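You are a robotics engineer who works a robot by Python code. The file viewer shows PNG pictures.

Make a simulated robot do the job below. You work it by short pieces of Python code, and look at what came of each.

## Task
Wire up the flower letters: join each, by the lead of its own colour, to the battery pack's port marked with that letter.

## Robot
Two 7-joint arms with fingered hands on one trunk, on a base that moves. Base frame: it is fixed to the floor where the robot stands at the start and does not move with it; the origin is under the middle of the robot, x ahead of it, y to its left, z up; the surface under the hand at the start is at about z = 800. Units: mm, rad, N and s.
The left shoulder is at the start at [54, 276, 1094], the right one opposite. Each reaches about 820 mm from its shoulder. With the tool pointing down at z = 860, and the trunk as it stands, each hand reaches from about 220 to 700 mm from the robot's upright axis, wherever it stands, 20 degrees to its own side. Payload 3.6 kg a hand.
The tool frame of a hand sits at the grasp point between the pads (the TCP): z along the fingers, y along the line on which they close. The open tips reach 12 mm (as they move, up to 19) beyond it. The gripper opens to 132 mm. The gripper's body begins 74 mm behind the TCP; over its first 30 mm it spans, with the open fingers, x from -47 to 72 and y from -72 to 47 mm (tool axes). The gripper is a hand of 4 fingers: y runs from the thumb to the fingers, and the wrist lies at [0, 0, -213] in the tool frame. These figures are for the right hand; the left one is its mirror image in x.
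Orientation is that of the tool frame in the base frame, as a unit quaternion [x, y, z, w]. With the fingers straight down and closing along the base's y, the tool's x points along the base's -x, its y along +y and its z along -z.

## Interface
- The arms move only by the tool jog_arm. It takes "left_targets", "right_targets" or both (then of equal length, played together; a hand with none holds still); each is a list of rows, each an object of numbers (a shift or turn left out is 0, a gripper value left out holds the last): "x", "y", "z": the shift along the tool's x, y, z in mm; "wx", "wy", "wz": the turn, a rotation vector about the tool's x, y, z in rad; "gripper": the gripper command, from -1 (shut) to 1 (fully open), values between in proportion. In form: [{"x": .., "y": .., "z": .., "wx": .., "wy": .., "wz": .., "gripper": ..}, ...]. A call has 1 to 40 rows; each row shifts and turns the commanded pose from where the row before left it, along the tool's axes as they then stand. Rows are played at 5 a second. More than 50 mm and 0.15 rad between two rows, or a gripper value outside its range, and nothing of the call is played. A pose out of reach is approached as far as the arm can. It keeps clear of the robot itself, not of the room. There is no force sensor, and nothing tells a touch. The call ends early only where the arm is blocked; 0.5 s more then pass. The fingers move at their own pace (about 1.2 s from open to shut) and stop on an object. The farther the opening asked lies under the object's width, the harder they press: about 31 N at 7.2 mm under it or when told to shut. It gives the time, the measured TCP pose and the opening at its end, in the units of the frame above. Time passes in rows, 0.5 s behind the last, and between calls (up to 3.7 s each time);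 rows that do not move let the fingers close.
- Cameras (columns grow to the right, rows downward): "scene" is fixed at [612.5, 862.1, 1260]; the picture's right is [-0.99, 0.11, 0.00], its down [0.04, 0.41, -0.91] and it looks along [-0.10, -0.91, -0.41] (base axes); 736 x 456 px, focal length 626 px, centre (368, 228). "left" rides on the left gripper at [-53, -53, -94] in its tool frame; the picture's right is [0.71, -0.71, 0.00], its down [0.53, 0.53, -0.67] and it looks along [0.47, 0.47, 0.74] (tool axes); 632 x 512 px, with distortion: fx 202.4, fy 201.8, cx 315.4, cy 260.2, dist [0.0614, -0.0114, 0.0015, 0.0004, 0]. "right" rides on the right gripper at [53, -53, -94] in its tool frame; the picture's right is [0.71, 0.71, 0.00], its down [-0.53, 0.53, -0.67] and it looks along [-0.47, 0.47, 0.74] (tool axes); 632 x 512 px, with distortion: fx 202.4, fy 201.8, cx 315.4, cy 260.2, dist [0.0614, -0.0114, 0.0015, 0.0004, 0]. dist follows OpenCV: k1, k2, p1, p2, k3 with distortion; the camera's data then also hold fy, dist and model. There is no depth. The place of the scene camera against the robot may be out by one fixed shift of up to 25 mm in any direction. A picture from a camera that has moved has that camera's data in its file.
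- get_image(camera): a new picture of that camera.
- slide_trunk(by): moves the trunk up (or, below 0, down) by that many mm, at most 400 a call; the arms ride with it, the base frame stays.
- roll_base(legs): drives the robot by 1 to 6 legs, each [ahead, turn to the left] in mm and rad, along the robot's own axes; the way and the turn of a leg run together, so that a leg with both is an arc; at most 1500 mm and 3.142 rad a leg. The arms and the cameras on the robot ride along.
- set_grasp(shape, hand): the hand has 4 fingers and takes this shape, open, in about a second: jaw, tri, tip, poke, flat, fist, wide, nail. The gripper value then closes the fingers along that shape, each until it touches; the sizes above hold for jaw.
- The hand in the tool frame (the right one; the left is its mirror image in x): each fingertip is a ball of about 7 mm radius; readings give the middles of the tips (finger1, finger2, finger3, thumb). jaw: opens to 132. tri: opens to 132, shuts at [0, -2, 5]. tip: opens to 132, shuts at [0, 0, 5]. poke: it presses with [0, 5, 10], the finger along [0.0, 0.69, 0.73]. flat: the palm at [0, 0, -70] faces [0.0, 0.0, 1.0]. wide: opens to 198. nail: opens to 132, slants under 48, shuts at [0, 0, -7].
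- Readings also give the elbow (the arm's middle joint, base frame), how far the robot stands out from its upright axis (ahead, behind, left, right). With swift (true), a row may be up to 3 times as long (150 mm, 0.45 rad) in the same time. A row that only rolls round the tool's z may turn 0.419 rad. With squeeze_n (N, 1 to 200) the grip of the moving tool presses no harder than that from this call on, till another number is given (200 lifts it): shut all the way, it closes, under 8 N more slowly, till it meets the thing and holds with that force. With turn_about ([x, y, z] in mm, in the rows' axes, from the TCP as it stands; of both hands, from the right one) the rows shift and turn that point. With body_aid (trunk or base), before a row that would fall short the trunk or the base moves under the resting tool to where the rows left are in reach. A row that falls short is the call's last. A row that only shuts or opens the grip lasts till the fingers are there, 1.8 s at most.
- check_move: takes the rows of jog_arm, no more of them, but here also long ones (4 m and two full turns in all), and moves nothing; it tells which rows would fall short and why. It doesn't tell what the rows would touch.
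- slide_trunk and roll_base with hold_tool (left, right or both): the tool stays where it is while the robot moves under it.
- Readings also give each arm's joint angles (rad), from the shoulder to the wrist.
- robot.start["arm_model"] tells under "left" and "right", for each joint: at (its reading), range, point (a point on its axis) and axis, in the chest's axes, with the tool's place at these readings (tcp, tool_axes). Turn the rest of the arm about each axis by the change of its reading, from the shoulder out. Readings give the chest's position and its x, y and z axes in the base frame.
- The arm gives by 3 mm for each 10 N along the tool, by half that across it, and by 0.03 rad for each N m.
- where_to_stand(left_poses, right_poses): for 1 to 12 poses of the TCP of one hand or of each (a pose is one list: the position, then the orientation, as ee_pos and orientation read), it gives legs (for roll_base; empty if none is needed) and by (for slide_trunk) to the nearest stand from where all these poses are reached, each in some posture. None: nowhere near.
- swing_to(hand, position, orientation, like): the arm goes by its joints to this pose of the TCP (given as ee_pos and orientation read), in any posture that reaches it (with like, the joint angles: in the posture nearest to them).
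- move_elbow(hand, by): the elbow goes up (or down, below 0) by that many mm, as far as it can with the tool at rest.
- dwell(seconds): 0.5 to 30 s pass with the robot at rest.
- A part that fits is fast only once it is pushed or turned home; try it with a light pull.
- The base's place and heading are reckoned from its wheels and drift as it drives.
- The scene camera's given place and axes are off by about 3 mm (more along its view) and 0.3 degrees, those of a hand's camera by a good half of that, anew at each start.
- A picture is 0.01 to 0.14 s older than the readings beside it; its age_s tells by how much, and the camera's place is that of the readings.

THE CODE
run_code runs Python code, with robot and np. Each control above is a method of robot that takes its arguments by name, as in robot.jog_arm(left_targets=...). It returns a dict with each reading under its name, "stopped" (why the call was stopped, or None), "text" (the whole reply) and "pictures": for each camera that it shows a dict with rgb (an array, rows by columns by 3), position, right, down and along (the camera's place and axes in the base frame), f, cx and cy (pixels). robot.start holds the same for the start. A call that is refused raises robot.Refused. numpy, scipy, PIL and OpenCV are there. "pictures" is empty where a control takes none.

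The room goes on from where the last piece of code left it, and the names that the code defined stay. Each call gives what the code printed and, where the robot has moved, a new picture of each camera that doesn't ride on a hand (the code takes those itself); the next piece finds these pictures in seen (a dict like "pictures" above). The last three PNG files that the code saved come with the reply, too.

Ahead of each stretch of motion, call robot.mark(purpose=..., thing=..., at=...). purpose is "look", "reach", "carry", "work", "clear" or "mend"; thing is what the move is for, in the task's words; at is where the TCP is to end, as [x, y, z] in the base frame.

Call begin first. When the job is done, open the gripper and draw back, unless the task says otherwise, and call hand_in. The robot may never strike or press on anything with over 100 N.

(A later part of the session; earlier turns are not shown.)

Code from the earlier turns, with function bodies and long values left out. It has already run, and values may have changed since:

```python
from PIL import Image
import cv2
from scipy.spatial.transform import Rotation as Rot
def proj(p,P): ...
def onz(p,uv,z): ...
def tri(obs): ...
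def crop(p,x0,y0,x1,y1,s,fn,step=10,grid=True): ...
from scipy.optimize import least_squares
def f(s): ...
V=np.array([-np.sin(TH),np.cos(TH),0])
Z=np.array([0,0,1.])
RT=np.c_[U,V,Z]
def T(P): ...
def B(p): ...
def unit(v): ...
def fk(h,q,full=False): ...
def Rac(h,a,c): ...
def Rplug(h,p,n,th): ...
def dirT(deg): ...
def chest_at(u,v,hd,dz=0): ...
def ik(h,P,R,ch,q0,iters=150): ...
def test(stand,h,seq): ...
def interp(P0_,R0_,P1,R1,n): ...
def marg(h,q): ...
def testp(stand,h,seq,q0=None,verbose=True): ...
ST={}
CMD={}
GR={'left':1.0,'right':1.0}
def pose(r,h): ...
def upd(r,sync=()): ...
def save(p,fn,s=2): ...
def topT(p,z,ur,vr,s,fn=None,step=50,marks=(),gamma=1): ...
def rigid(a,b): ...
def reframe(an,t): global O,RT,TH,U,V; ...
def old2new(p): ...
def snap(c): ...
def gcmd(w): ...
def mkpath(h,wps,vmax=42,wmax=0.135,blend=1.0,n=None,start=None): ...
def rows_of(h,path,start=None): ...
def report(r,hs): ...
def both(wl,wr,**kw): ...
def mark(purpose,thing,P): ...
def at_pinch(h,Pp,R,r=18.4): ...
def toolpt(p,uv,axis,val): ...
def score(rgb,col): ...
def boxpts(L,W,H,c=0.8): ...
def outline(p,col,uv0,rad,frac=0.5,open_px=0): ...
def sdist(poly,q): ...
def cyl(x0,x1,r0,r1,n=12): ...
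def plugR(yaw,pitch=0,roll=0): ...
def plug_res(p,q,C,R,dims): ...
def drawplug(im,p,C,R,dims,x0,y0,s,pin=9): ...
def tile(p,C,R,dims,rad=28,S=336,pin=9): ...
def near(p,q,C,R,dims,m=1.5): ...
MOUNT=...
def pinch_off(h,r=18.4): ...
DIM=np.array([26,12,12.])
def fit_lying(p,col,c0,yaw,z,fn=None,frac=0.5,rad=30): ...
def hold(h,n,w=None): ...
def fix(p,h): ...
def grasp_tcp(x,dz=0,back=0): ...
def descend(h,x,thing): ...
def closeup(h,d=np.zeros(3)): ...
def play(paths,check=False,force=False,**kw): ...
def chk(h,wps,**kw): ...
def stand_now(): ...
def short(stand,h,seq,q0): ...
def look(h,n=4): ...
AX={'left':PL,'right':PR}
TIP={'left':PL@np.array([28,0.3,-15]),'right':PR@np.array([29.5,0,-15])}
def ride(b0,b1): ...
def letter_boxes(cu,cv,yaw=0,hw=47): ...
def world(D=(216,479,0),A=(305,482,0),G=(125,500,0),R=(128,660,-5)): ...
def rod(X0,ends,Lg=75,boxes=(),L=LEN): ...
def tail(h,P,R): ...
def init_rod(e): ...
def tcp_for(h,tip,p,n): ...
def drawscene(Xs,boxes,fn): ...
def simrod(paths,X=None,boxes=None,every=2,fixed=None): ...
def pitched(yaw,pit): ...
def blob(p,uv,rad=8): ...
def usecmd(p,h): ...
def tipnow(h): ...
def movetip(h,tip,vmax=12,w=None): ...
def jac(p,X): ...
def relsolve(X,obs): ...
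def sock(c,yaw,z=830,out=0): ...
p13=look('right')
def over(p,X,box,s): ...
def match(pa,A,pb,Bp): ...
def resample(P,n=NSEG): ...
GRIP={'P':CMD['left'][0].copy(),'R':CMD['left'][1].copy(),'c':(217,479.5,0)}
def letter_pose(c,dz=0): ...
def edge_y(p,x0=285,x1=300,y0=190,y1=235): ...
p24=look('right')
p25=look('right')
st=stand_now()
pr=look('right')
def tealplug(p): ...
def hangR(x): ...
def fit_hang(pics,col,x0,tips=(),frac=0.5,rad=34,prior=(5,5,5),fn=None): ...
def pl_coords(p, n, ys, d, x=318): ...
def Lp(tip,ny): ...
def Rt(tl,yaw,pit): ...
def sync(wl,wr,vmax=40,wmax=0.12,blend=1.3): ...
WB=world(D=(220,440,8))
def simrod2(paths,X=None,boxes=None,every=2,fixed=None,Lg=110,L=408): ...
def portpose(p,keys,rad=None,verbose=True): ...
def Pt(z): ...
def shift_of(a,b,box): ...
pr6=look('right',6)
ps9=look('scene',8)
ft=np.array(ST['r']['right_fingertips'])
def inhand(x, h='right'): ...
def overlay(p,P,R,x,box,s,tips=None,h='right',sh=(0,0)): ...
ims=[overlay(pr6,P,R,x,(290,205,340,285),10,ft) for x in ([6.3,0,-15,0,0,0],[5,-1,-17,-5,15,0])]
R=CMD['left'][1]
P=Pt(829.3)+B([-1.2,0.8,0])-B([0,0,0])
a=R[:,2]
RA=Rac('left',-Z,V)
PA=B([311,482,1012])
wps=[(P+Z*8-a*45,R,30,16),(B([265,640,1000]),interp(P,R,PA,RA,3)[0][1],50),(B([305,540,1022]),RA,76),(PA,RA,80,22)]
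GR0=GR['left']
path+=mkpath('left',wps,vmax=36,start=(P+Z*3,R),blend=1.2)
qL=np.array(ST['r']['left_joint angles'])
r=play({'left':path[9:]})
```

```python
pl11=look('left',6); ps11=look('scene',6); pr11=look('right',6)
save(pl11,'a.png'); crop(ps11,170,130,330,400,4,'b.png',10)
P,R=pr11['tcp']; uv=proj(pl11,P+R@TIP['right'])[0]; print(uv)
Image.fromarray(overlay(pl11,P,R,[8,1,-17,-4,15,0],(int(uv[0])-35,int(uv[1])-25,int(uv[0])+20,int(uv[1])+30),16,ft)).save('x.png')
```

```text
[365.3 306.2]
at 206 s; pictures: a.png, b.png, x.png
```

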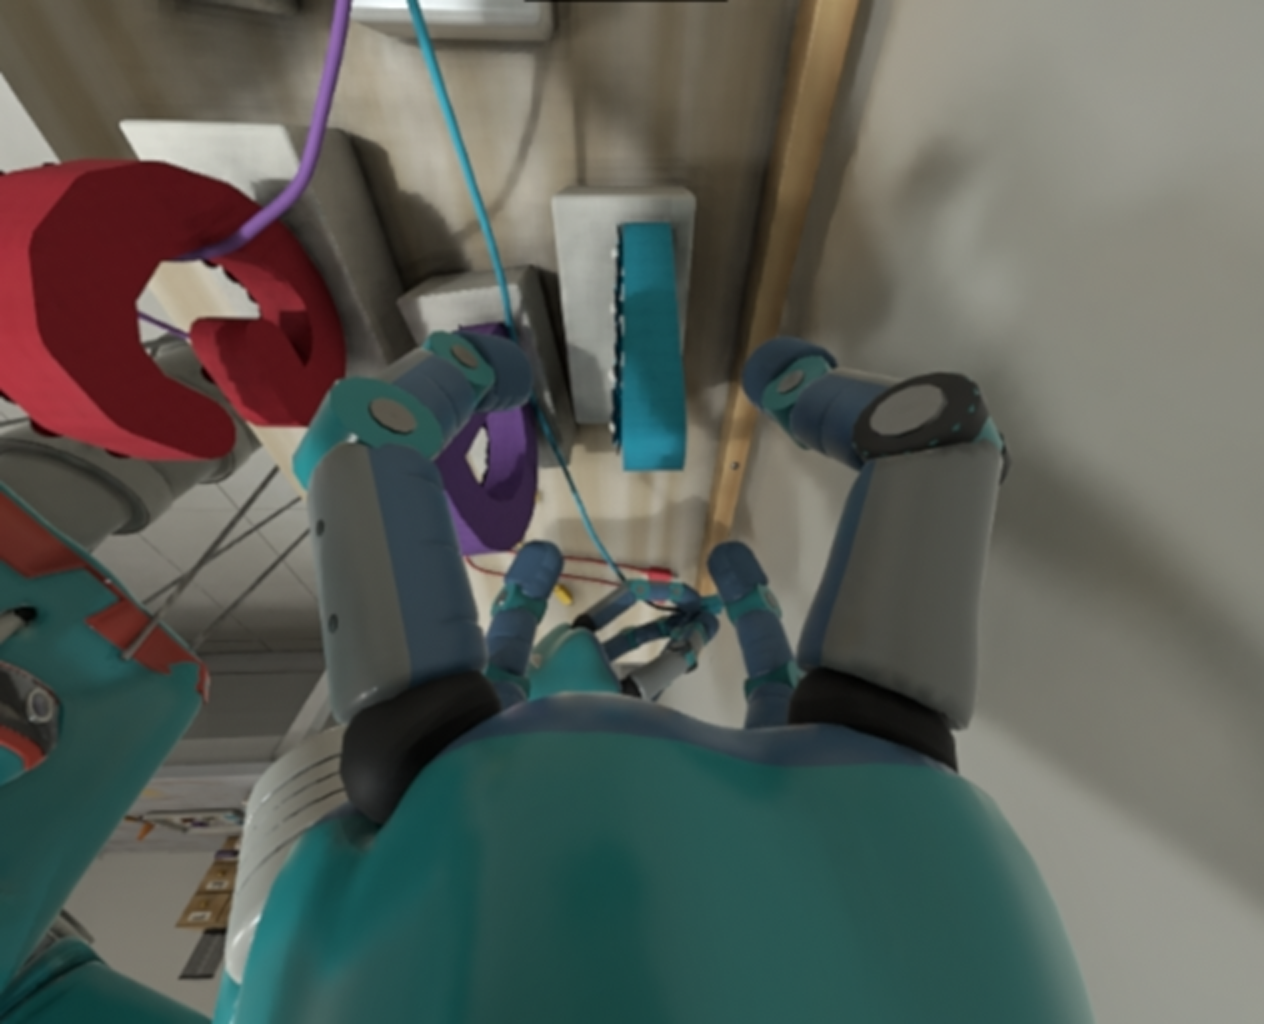

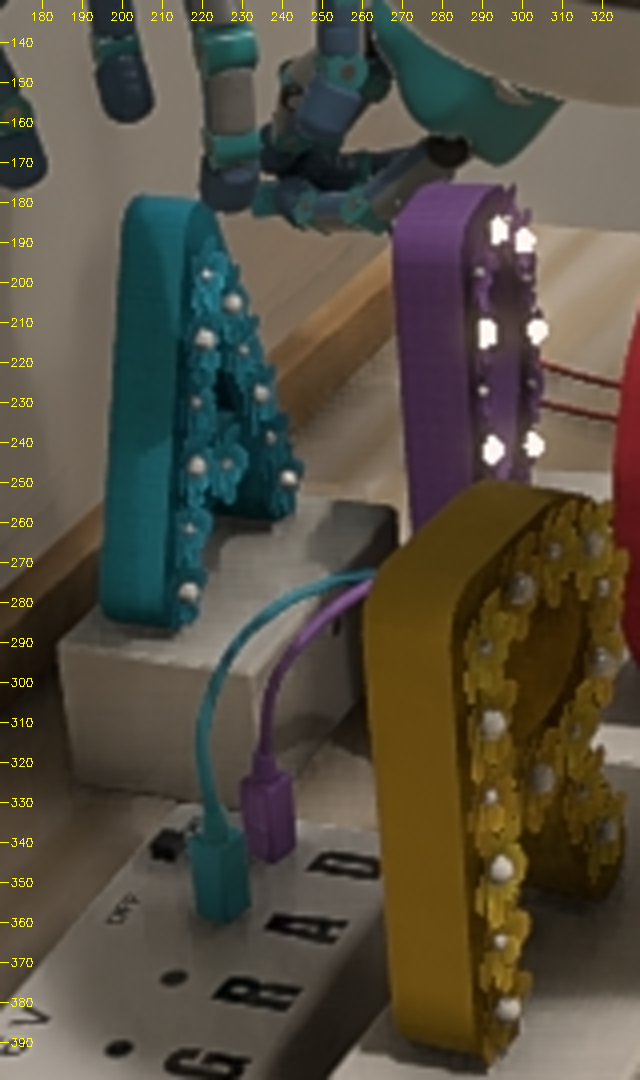

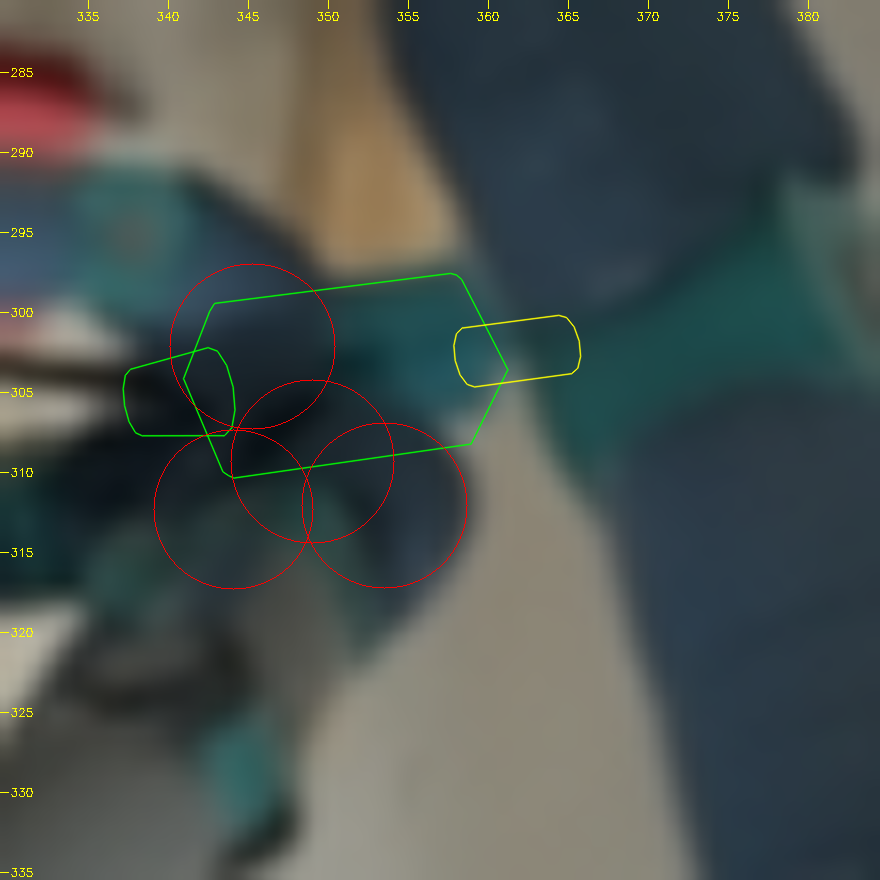

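```python
def pinpts(L=26,pin=10.3,r=2.6):
    o=[]
    for a in np.linspace(0,np.pi/2,7):
        for b in np.linspace(0,2*np.pi,20,endpoint=False): o.append([L/2+pin-r+r*np.sin(a),r*np.cos(a)*np.cos(b),r*np.cos(a)*np.sin(b)])
    for b in np.linspace(0,2*np.pi,20,endpoint=False): o.append([L/2,r*np.cos(b),r*np.sin(b)])
    return np.array(o)
PIN=pinpts(); BOX=boxpts(25.5,11.8,11.8)
def inres(x,obs,h='right'):
    c,M=inhand(x[:6],h); o=[]
    for p,(P,R),body,pin,sh,w in obs:
        C=P+R@c; Rw=R@M
        if len(body): o.append(sdist(proj(p,C+BOX@Rw.T)+sh,np.array(body,float))*w)
        if len(pin): o.append(sdist(proj(p,C+PIN@Rw.T)+sh,np.array(pin,float))*w)
    return np.concatenate(o)
# check the model on the good purple grip first (nominal pose known)
def fitin(obsf,x0,pri,nx=0):
    s=least_squares(lambda x:np.r_[inres(x,obsf(x)),(x-x0)/pri],np.array(x0,float)); sd=np.sqrt(np.diag(np.linalg.inv(s.jac.T@s.jac)))
    c,M=inhand(s.x[:6]); print(s.x.round(1),'sd',sd.round(1),'tip',((c+M[:,0]*23.3)@AX['right']).round(1),'res',s.fun[:-len(x0)].round(1)); return s.x
PRr=pr6['tcp']
obsf=lambda x:[(pr6,PRr,[(315,224.2),(318,224.3),(321.8,228),(322.6,232),(323.3,238)],[(315.6,218.0),(312.2,222),(319.0,222)],np.zeros(2),1/0.3),
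               (ps9,PRr,[(233.4,184.1),(237,183.3),(231.2,180.5),(232.5,177),(237,174.7)],[(228.2,180.5),(229.8,178.9),(229.8,181.9)],x[6:8],1/0.5),
               (pl11,pr11['tcp'],[(351,298.0),(357,297.0),(358,306.6)],[],x[8:10],1/0.5)]
xT=fitin(obsf,np.array([8,1,-17,-4,14,0,-0.8,-1.0,0,0]),np.array([5,2,5,3,6,15,0.8,0.8,0.8,0.8]))
P,R=PRr
Image.fromarray(np.hstack([overlay(ps9,P,R,xT[:6],(222,160,262,200),14,sh=xT[6:8]),overlay(pr6,P,R,xT[:6],(295,210,335,290),7),overlay(pl11,*pr11['tcp'],xT[:6],(332,285,372,325),14,sh=xT[8:10])])).save('x.png')
for nm,uv,z in [('apex FL',(311.7,234),984),('apex BL',(341.8,234),984),('plinth FL',(276.5,98),854),('plinth BL',(347.5,97.5),854),('leg F',(311,112),854),('leg B',(336,112),854),('plinth FR',(287.5,212),854)]: print(nm,T(onz(usecmd(pl11,'left'),np.array(uv,float),z)).round(1))
```

```text
[ 11.5   2.1 -19.3  -8.6  18.8  22.1   0.1  -0.9   0.    0.1] sd [0.5 0.2 1.1 0.9 1.3 2.6 0.3 0.6 0.8 0.5] tip [ 33.3  -1.2 -26.8] res [-0.2  3.5 -2.7 -3.5  2.  -0.5 -1.   0.2  1.5 -0.7  0.7 -2.4 -0.1  0.7
  0.2 -0.5  0.2  0.5  0.7]
apex FL [306.3 472.9 984. ]
apex BL [328.2 473.  984. ]
plinth FL [271.4 539.8 854. ]
plinth BL [339.2 540.4 854. ]
leg F [304.2 529.5 854. ]
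leg B [329.1 529.5 854. ]
plinth FR [270.5 420.1 854. ]
at 206 s; pictures: x.png
```

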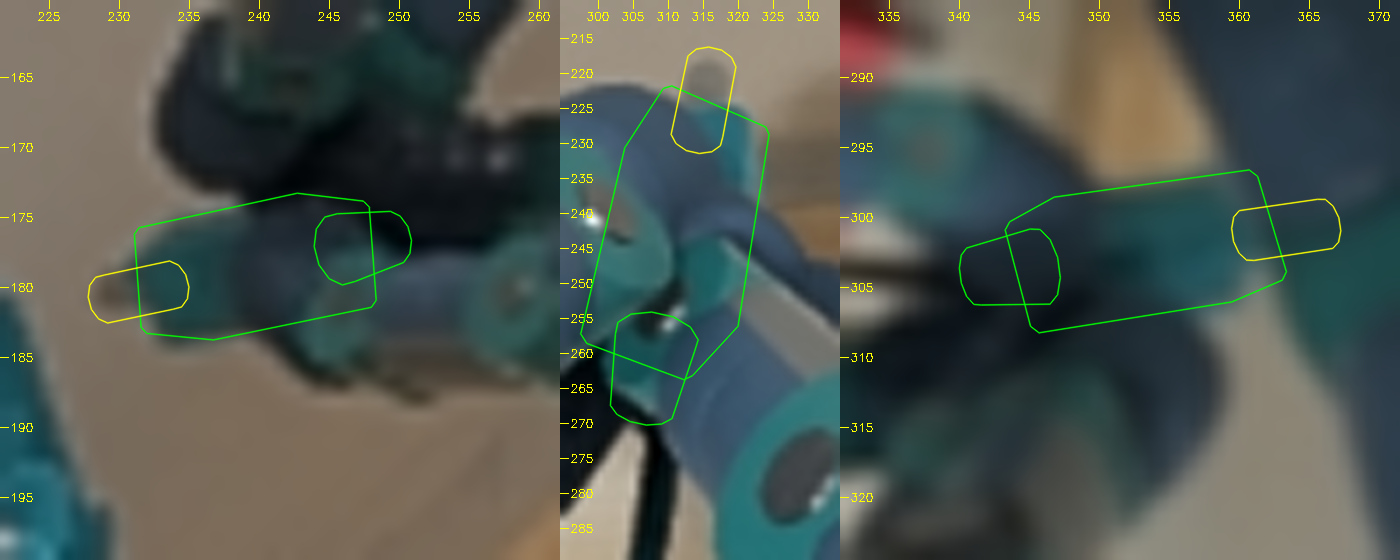

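```python
xT=fitin(obsf,np.array([10,1.5,-18,-4,15,-8,-0.8,-1.0,0,0]),np.array([5,2,5,2,6,4,0.8,0.8,0.8,0.8]))
Image.fromarray(np.hstack([overlay(ps9,P,R,xT[:6],(222,160,262,200),14,sh=xT[6:8]),overlay(pr6,P,R,xT[:6],(295,210,335,290),7),overlay(pl11,*pr11['tcp'],xT[:6],(332,285,372,325),14,sh=xT[8:10])])).save('x.png')
a=[crop(p,295,205,335,290,10,'a.png',5) for p in (p24,p25,pr,pr6,pr11,p13)]; Image.fromarray(np.hstack(a)).save('a.png')
```

```text
[ 11.2   1.1 -19.4  -5.5  18.5 -11.2  -0.4  -0.9  -0.    0.1] sd [0.5 0.3 1.1 1.1 1.3 2.3 0.3 0.6 0.8 0.5] tip [ 33.2  -1.1 -26.7] res [ 0.7 -0.1 -0.9 -0.9  0.9  0.  -0.7  0.2 -0.  -1.1  0.5 -1.1 -0.9 -0.1
  0.1 -0.7 -0.7 -0.7 -1.3]
at 206 s; pictures: x.png
```

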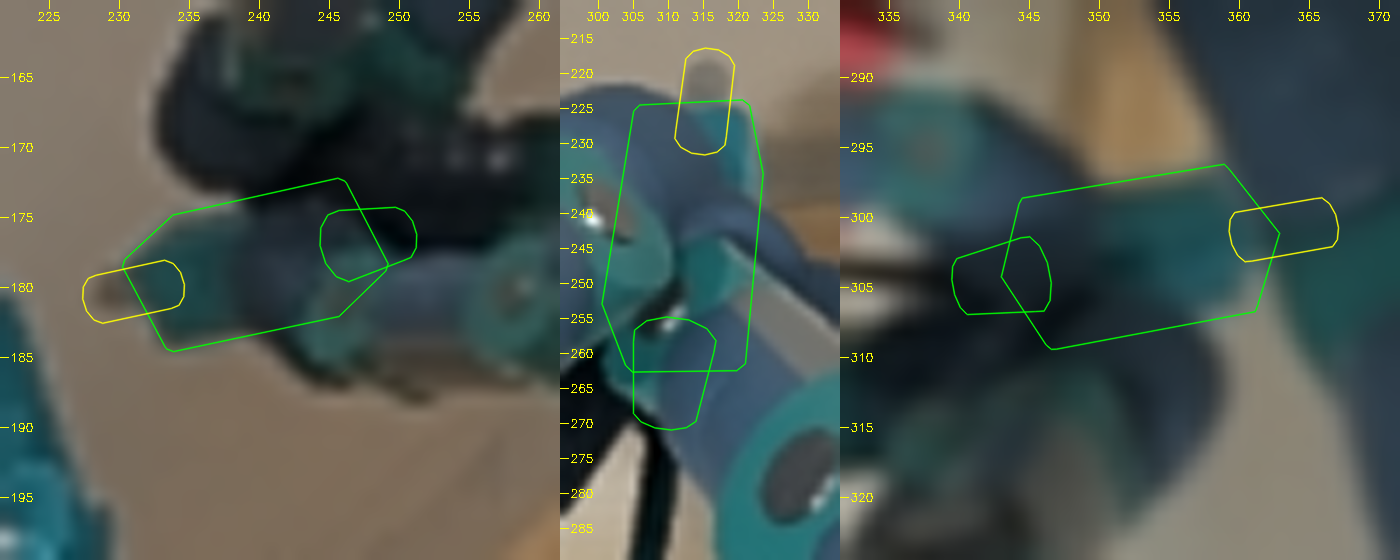

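```python
a=[crop(p,295,205,335,290,8,'tmp.png',5) for p in (p24,p25,pr,pr6,pr11,p13)]; Image.fromarray(np.hstack(a)).save('seq.png')
```

```text
at 206 s; pictures: tmp.png, seq.png
```

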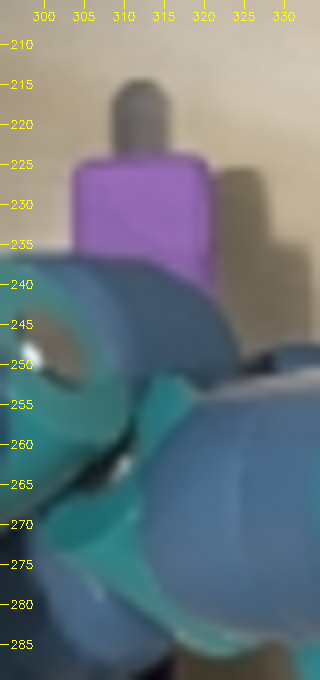

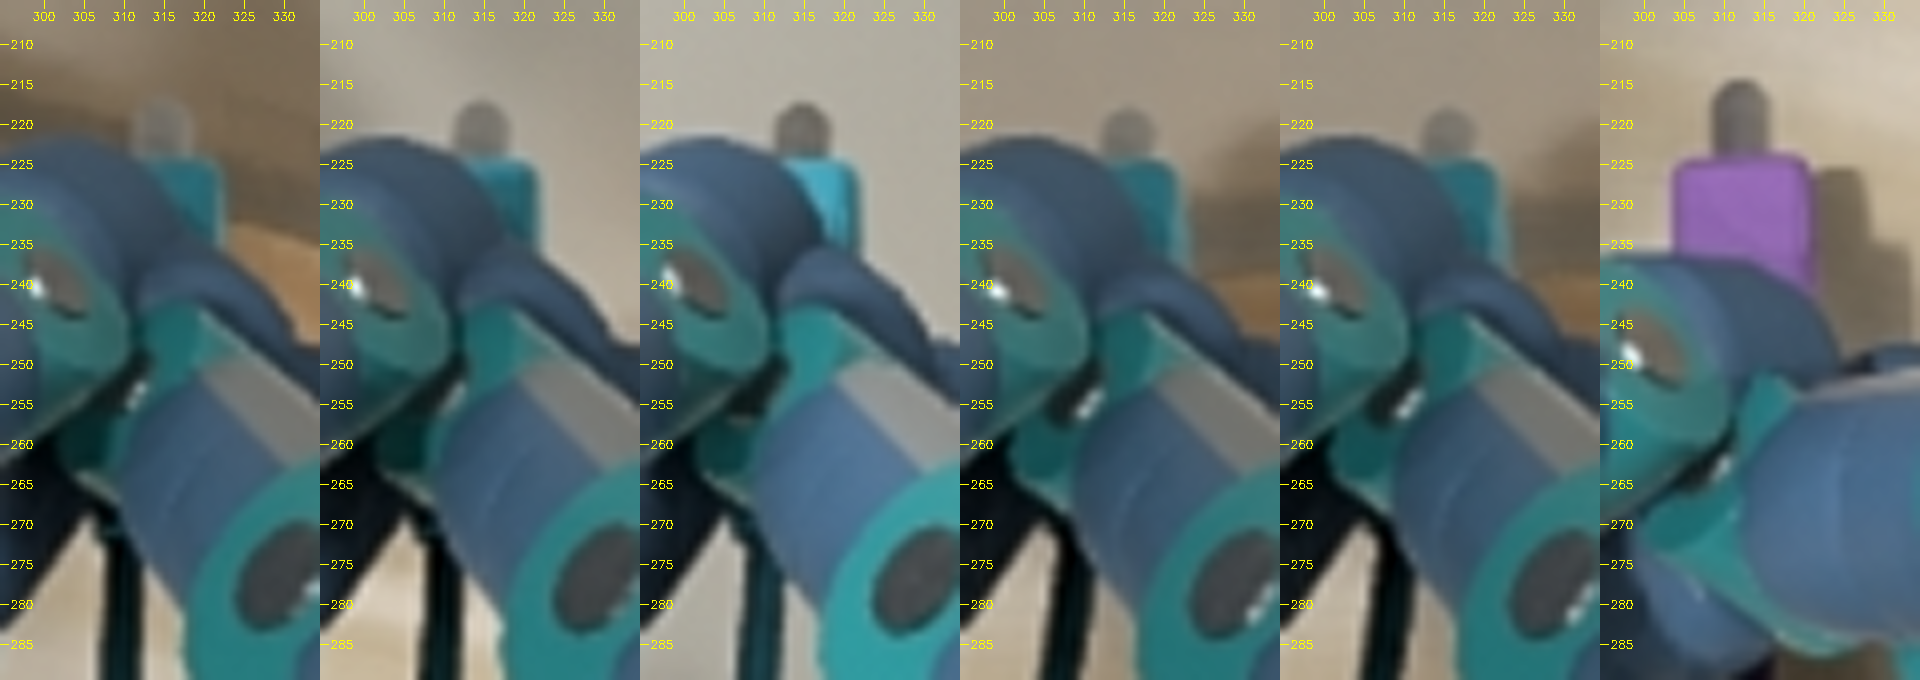

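```python
AX0={h:AX[h].copy() for h in AX}; TIP0={h:TIP[h].copy() for h in TIP}
c,M=inhand(xT[:6]); AX['right']=M; TIP['right']=c+M[:,0]*23.1
print(tipnow('right'), (CMD['right'][1]@AX['right'][:,0])@RT)
def Rp(tip,yaw,pit=0):
    p,n=pitched(yaw,pit); return tcp_for('right',np.array(tip,float),p,n)
qR=np.array(ST['r']['right_joint angles'])
wr=[Rp((325,322,885),0,6),Rp((284,329,842),2)]
testp(st,'right',[(str(i),T(w[0]),w[1]) for i,w in enumerate(wr+[Rp((316,330,838),2)])],qR)
print(chk('right',wr+[Rp((316,330,838),2)]))
P,R=wr[-1]
print('tcp',T(P),'cam',T(P+R@MOUNT['right'][0]),'body',T(P+R@[0,0,-74]),T(P+R@[0,0,-114]))
for nm,q in [('PIP LL',(-35,30,-15)),('PIP LU',(-5,30,37))]: print(nm,T(P+R@AX0['right']@np.array(q)))
fx={'left':(np.array([233.3,640.8,874]),np.array([0,0,1.]))}
pth={'right':mkpath('right',wr,vmax=18)}
Xs=simrod2(pth,boxes=WB,fixed=fx,every=1); drawscene(Xs,WB,'a.png')
for nm,uv,z in [('D plinth BL',(265,133),854),('D plinth BR',(286,228),854),('D plinth BR2',(277,232),854),('D top right back',(262,272),984)]: print(nm,T(onz(pl11,np.array(uv,float),z)).round(1))
crop(pl11,190,120,320,290,7,'b.png',10)
```

```text
[385.3 298.8 913.3] [ 0.9 -0.2 -0.3]
right 0        ep    0/   0 m 0.26@2 q [ 1.75  0.22 -1.75  1.63  0.32 -1.33 -1.73] el [  67.   33. 1107.] wr [ 88. 290. 974.]
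right 1        ep    0/   0 m 0.21@2 q [ 1.49  0.17 -1.71  1.69 -0.02 -1.5  -1.8 ] el [  60.   24. 1022.] wr [ 40. 288. 905.]
right 2        ep    0/   0 m 0.21@2 q [ 1.43  0.17 -1.65  1.57 -0.07 -1.38 -1.87] el [  57.   19. 1006.] wr [ 72. 289. 901.]
every row is in reach
tcp [244.5 322.6 856.2] cam [173.6 297.4 949.7] body [173.5 310.6 873.3] [135.1 304.2 882.6]
PIP LL [212.4 352.6 835.6]
PIP LU [224.5 344.4 893.9]
dist [355. 348. 340. 332. 325. 321. 318. 316. 315. 315.]
D plinth BL [255.3 510.8 854. ]
D plinth BR [265.2 393.6 854. ]
D plinth BR2 [251.2 386.7 854. ]
D top right back [262.6 433.3 984. ]
at 206 s; pictures: scene, a.png, b.png
```

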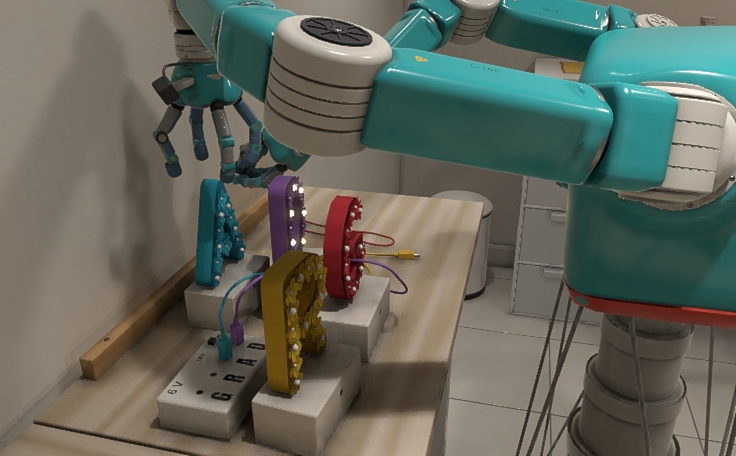

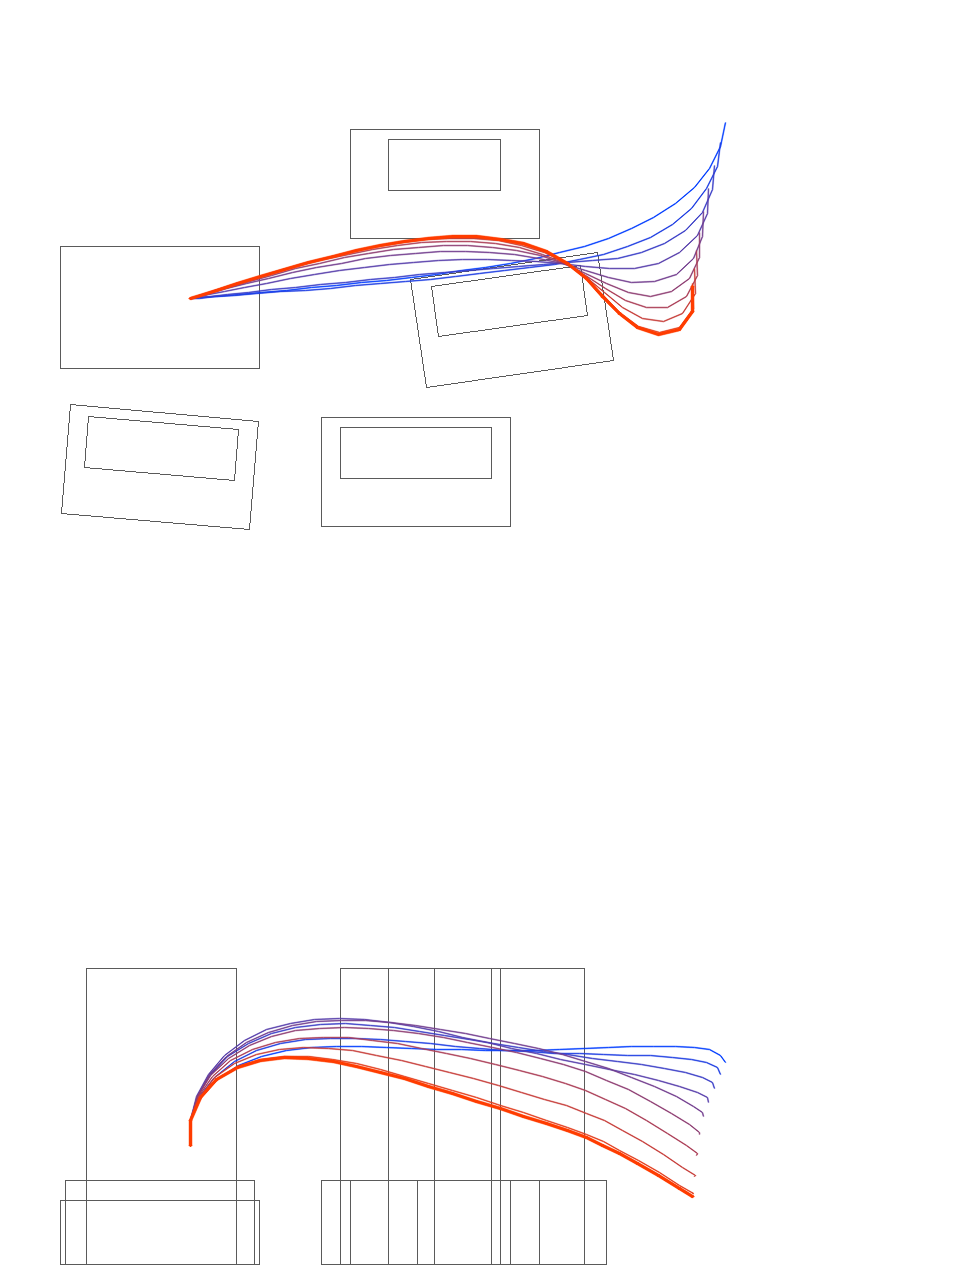

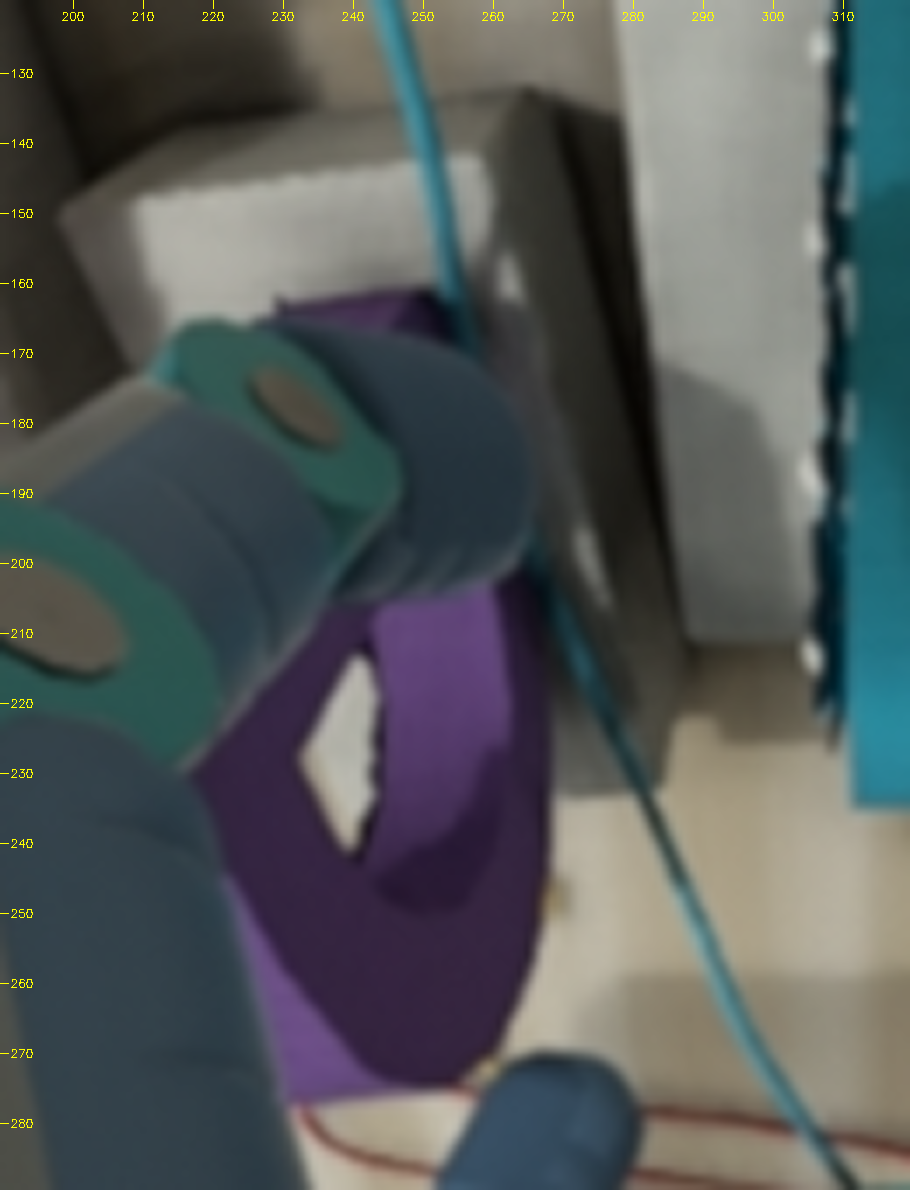

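```python
PA=B([315,481,927]); 
mark('reach','letter A',PA)
path=mkpath('left',[(B([313,481,960]),RA,78),(PA,RA,70,14)],vmax=24)+[(PA,RA,58),(PA,RA,50),(PA,RA,0)]
r=play({'left':path},squeeze_n=200); report(r,['left']); print(r['left_fingertips'])
GRIP.update(P=PA,R=RA,c=(305,481,0))
```

```text
left tcp [316.9 482.2 926.4] err [ 1.9  1.2 -0.6] rot [ 0.  0. -4.] gap 39.7 q [ 1.5   0.93 -1.17  1.34 -1.52  1.66  1.62] el [  99.  676. 1114.]
left tcp [316.9 482.2 926.4] err [ 1.9  1.2 -0.6] rot [ 0.  0. -4.] gap 39.7 q [ 1.5   0.93 -1.17  1.34 -1.52  1.66  1.62] el [  99.  676. 1114.]
[[-25.0, 0.3, 4.1], [-0.3, 24.7, 3.8], [23.0, -0.1, 2.7], [-0.2, -21.9, 4.3]]
at 210 s; pictures: scene
```

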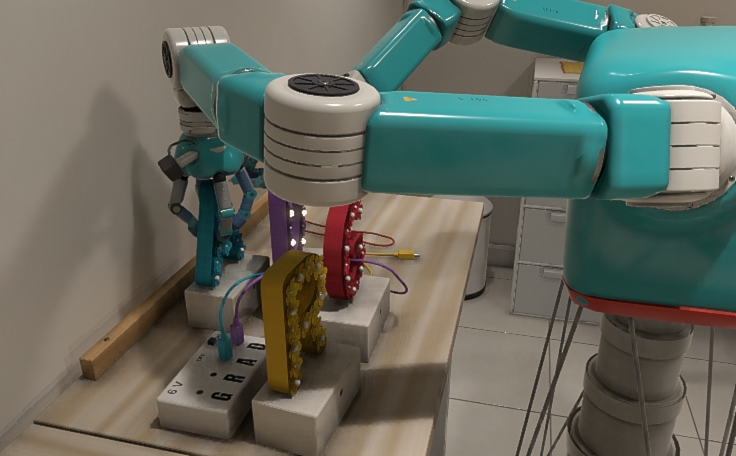

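```python
pl12=look('left',4); ps12=look('scene',4)
save(pl12,'a.png'); crop(ps12,140,110,330,400,4,'b.png',10)
```

```text
at 210 s; pictures: a.png, b.png
```

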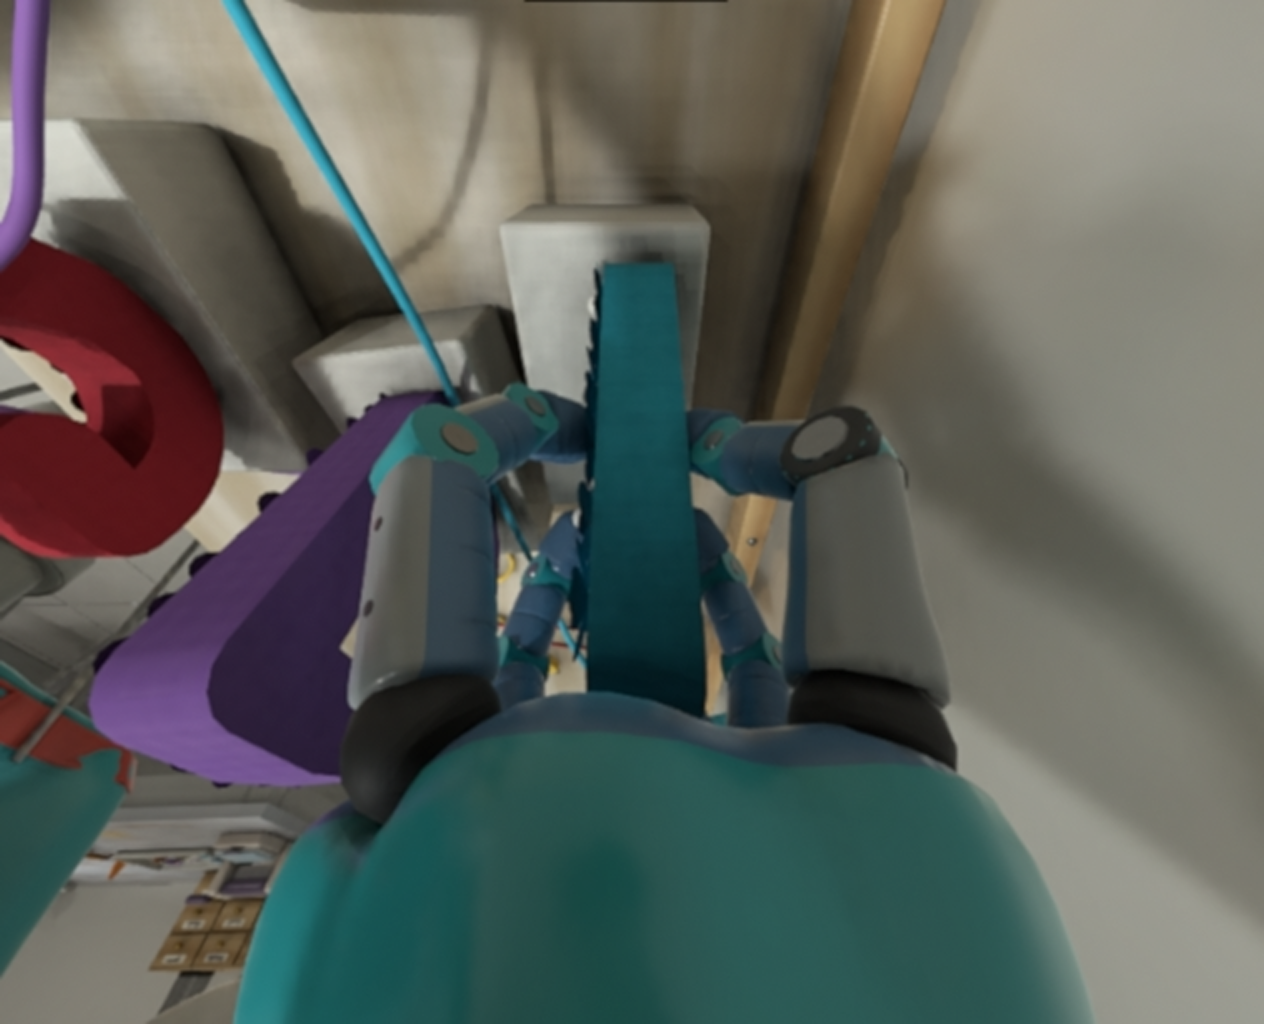

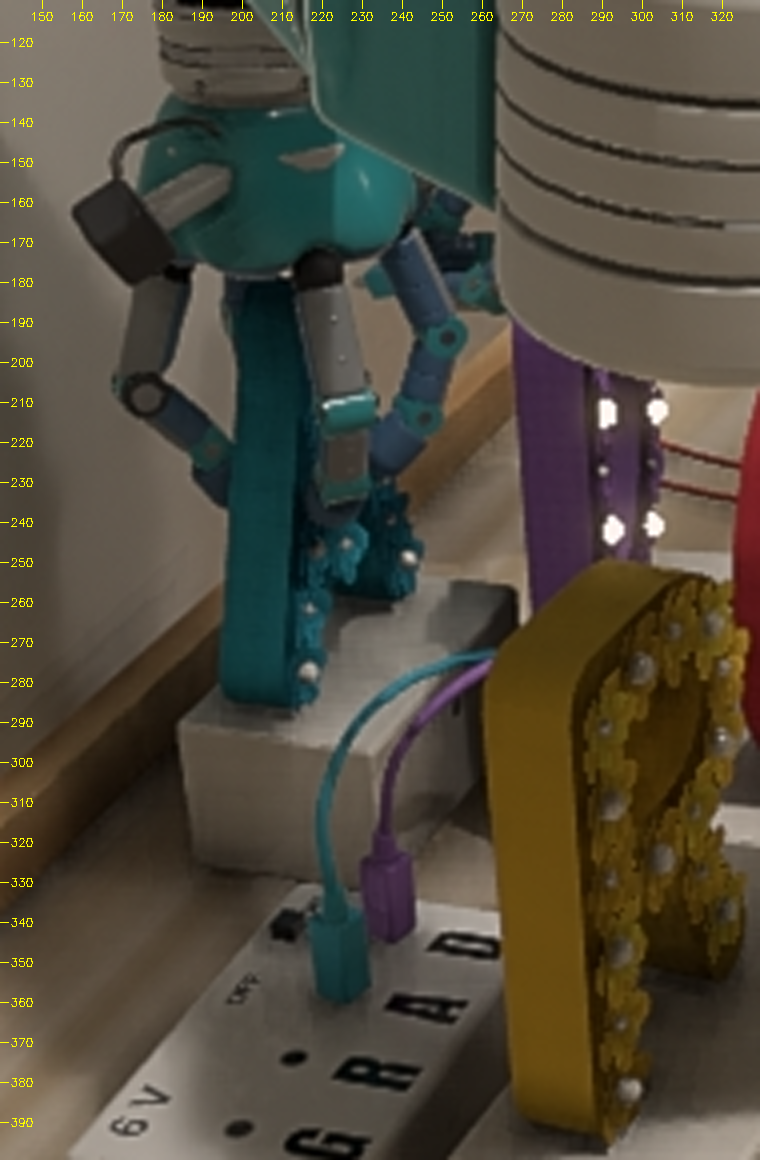

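```python
cA=(340,322,2)
wl=[letter_pose((308,481,0),8)+(None,12),letter_pose((336,455,1),8),letter_pose((340,390,2),8),letter_pose(cA,8),letter_pose(cA,-5)+(None,6)]
wr=[Rp((360,308,898),-6,12),Rp((305,318,858),0,3),Rp((283,320,842),2),Rp((283,320,842),2),Rp((290,320.3,840),2)]
paths=sync(wl,wr,vmax=22,blend=1.0); print(len(paths['left']))
mark('carry','letter A, to bare its socket',wl[-1][0])
r=play(paths); report(r,['left','right'])
```

```text
16
left tcp [349.3 322.  934.7] err [-0.7 -0.3 12.7] rot [-9. -2. -5.] gap 39.4 q [ 1.69  0.39 -1.22  0.71 -1.56  1.66  1.59] el [ 124.  504. 1119.]
right tcp [252.4 314.6 853.5] err [ 1.9  0.7 -0.7] rot [-1.  2.  3.] gap 1.4 q [ 1.85  0.07 -2.05  1.67  0.26 -1.41 -1.37] el [  57.   81. 1116.]
left tcp [349.3 322.  934.7] err [-0.7 -0.3 12.7] rot [-9. -2. -5.] gap 39.4 q [ 1.69  0.39 -1.22  0.71 -1.56  1.66  1.59] el [ 124.  504. 1119.]
right tcp [252.4 314.6 853.5] err [ 1.9  0.7 -0.7] rot [-1.  2.  3.] gap 1.4 q [ 1.85  0.07 -2.05  1.67  0.26 -1.41 -1.37] el [  57.   81. 1116.]
at 215 s; pictures: scene
```

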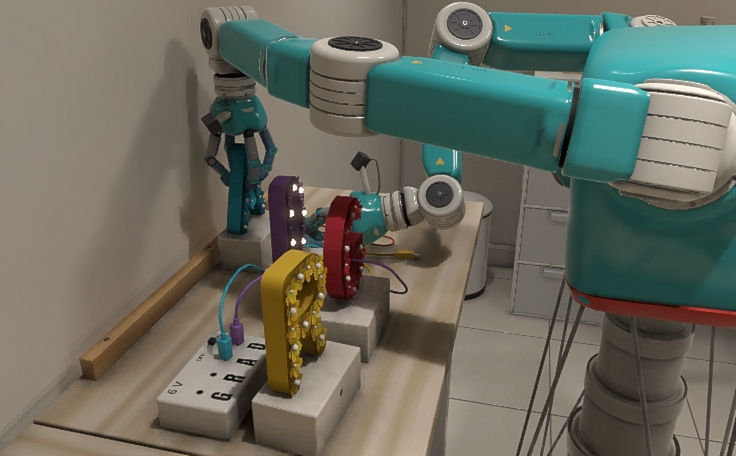

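```python
pl13=look('left',6); pr13=look('right',8); ps13=look('scene',4)
save(pl13,'a.png'); save(pr13,'b.png'); crop(pr13,280,170,350,260,12,'c.png',5)
print(proj(pr13,B(sock(cA[:2],cA[2],836))))
```

```text
[[319.2 210. ]]
at 215 s; pictures: a.png, b.png, c.png
```

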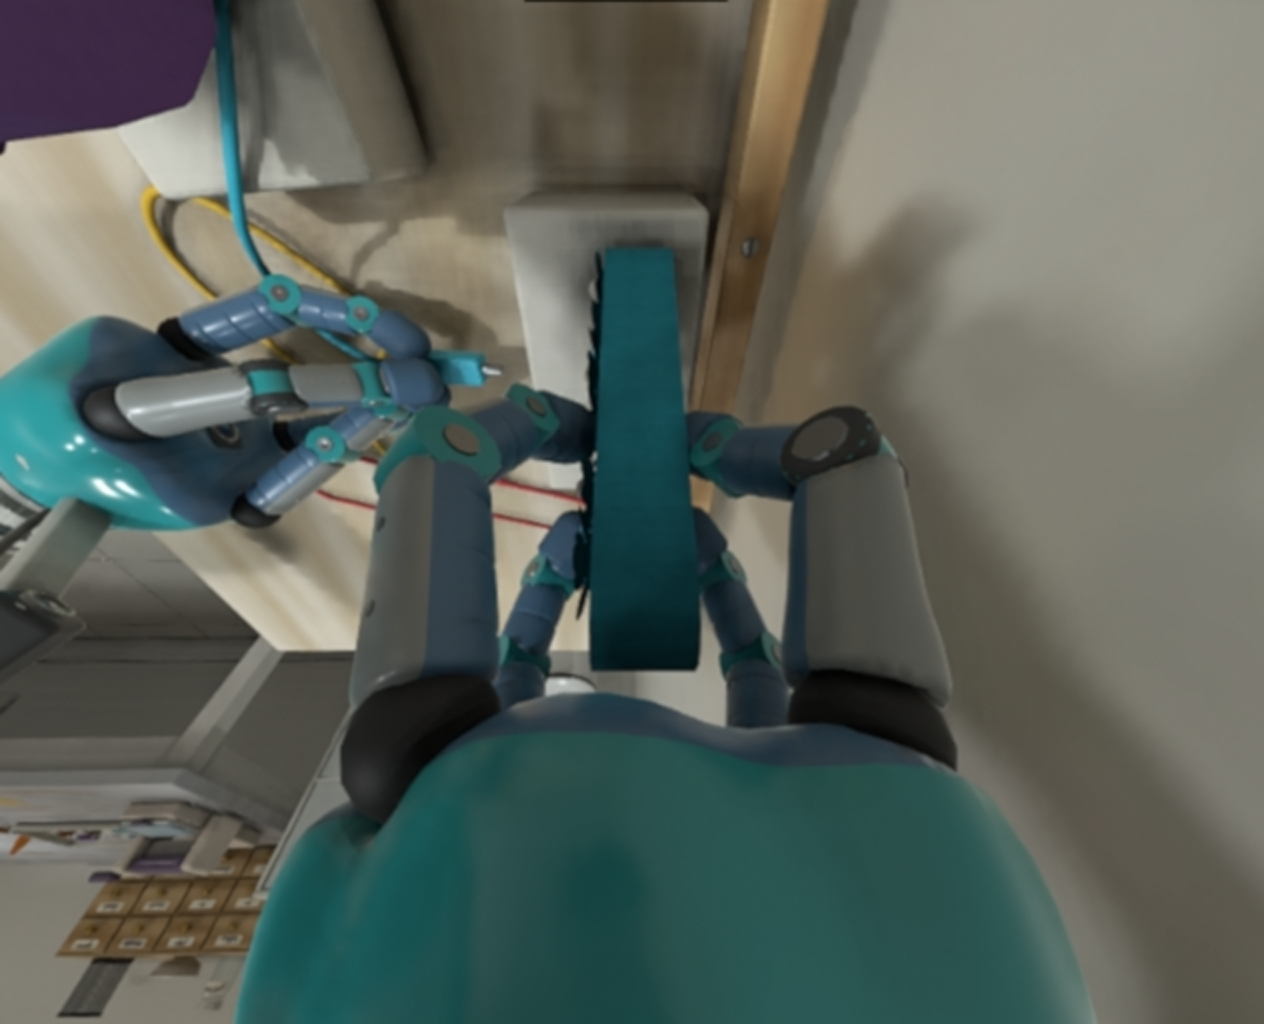

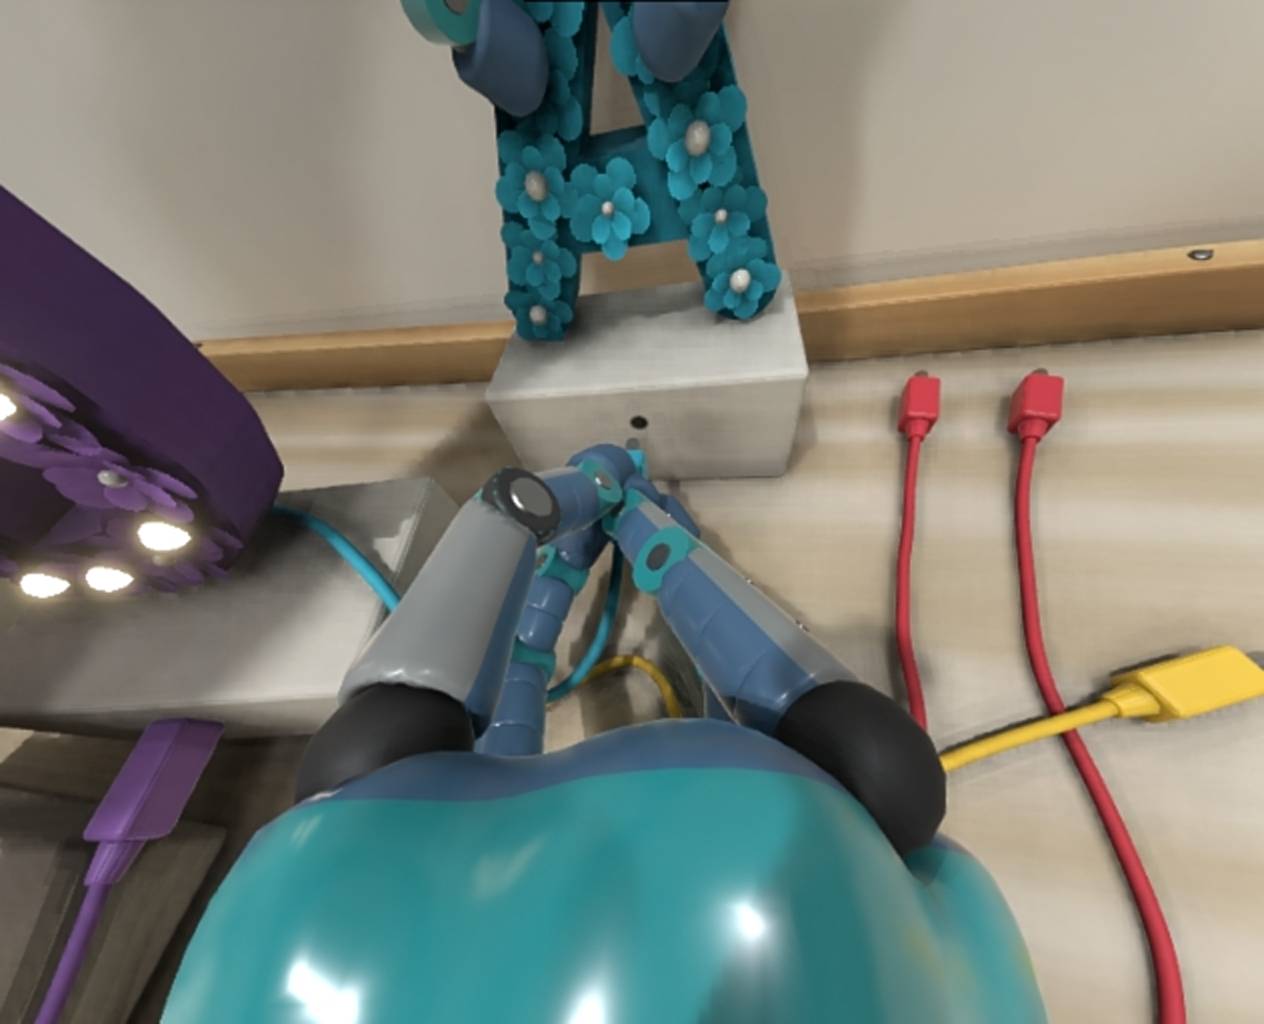

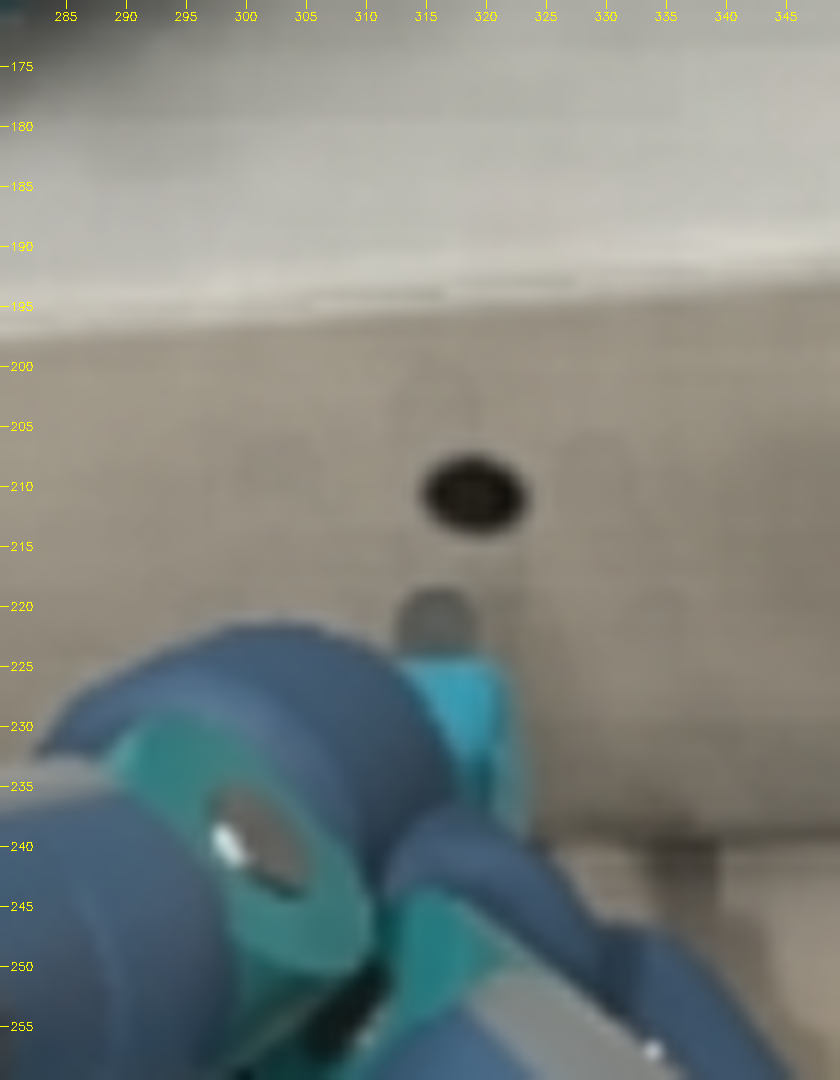

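```python
crop(pl13,205,90,285,210,9,'a.png',5); crop(pr13,235,170,415,250,6,'b.png',10)
hs,sz=blob(pr13,(319,211),8); print(hs,sz)
for k,a,b in [('corner FL top',(243.3,198.3),(252.3,105.8)),('tip centre',(315.8,221.7),(248.3,185.8))]:
    X,res=tri([(pr13,np.array(a)),(pl13,np.array(b))]); print(k,T(X).round(1),res)
P,R=pr13['tcp']; print('model tip',T(P+R@TIP['right']).round(1),'cmd',tipnow('right'))
for uv in [(243.3,198.3),(300,195.7),(345,192.7),(403.5,187.5)]: print(T(onz(pr13,np.array(uv),854)).round(1))
for uv in [(330,239.3),(392,236.5)]: print(T(onz(pr13,np.array(uv),800)).round(1))
Image.fromarray(overlay(pl13,P,R,np.r_[(TIP['right']@AX['right'])-[23.1,0,0],0,0,0],(205,165,260,205),16)).save('x.png')
```

```text
[319.1 210.9] [8.4 6.1]
corner FL top [302.8 378.4 853.4] [array([ 0.2, -0.1]), array([-0.2, -0.3])]
tip centre [285.8 319.5 843.5] [array([ 0.3, -0.2]), array([-0.2, -0.3])]
model tip [291.8 321.1 839.8] cmd [290.  320.3 840. ]
[302. 378. 854.]
[302.  332.1 854. ]
[302.7 299.2 854. ]
[304.3 260.9 854. ]
[305.  315.6 800. ]
[307.7 260.2 800. ]
at 215 s; pictures: a.png, b.png, x.png
```

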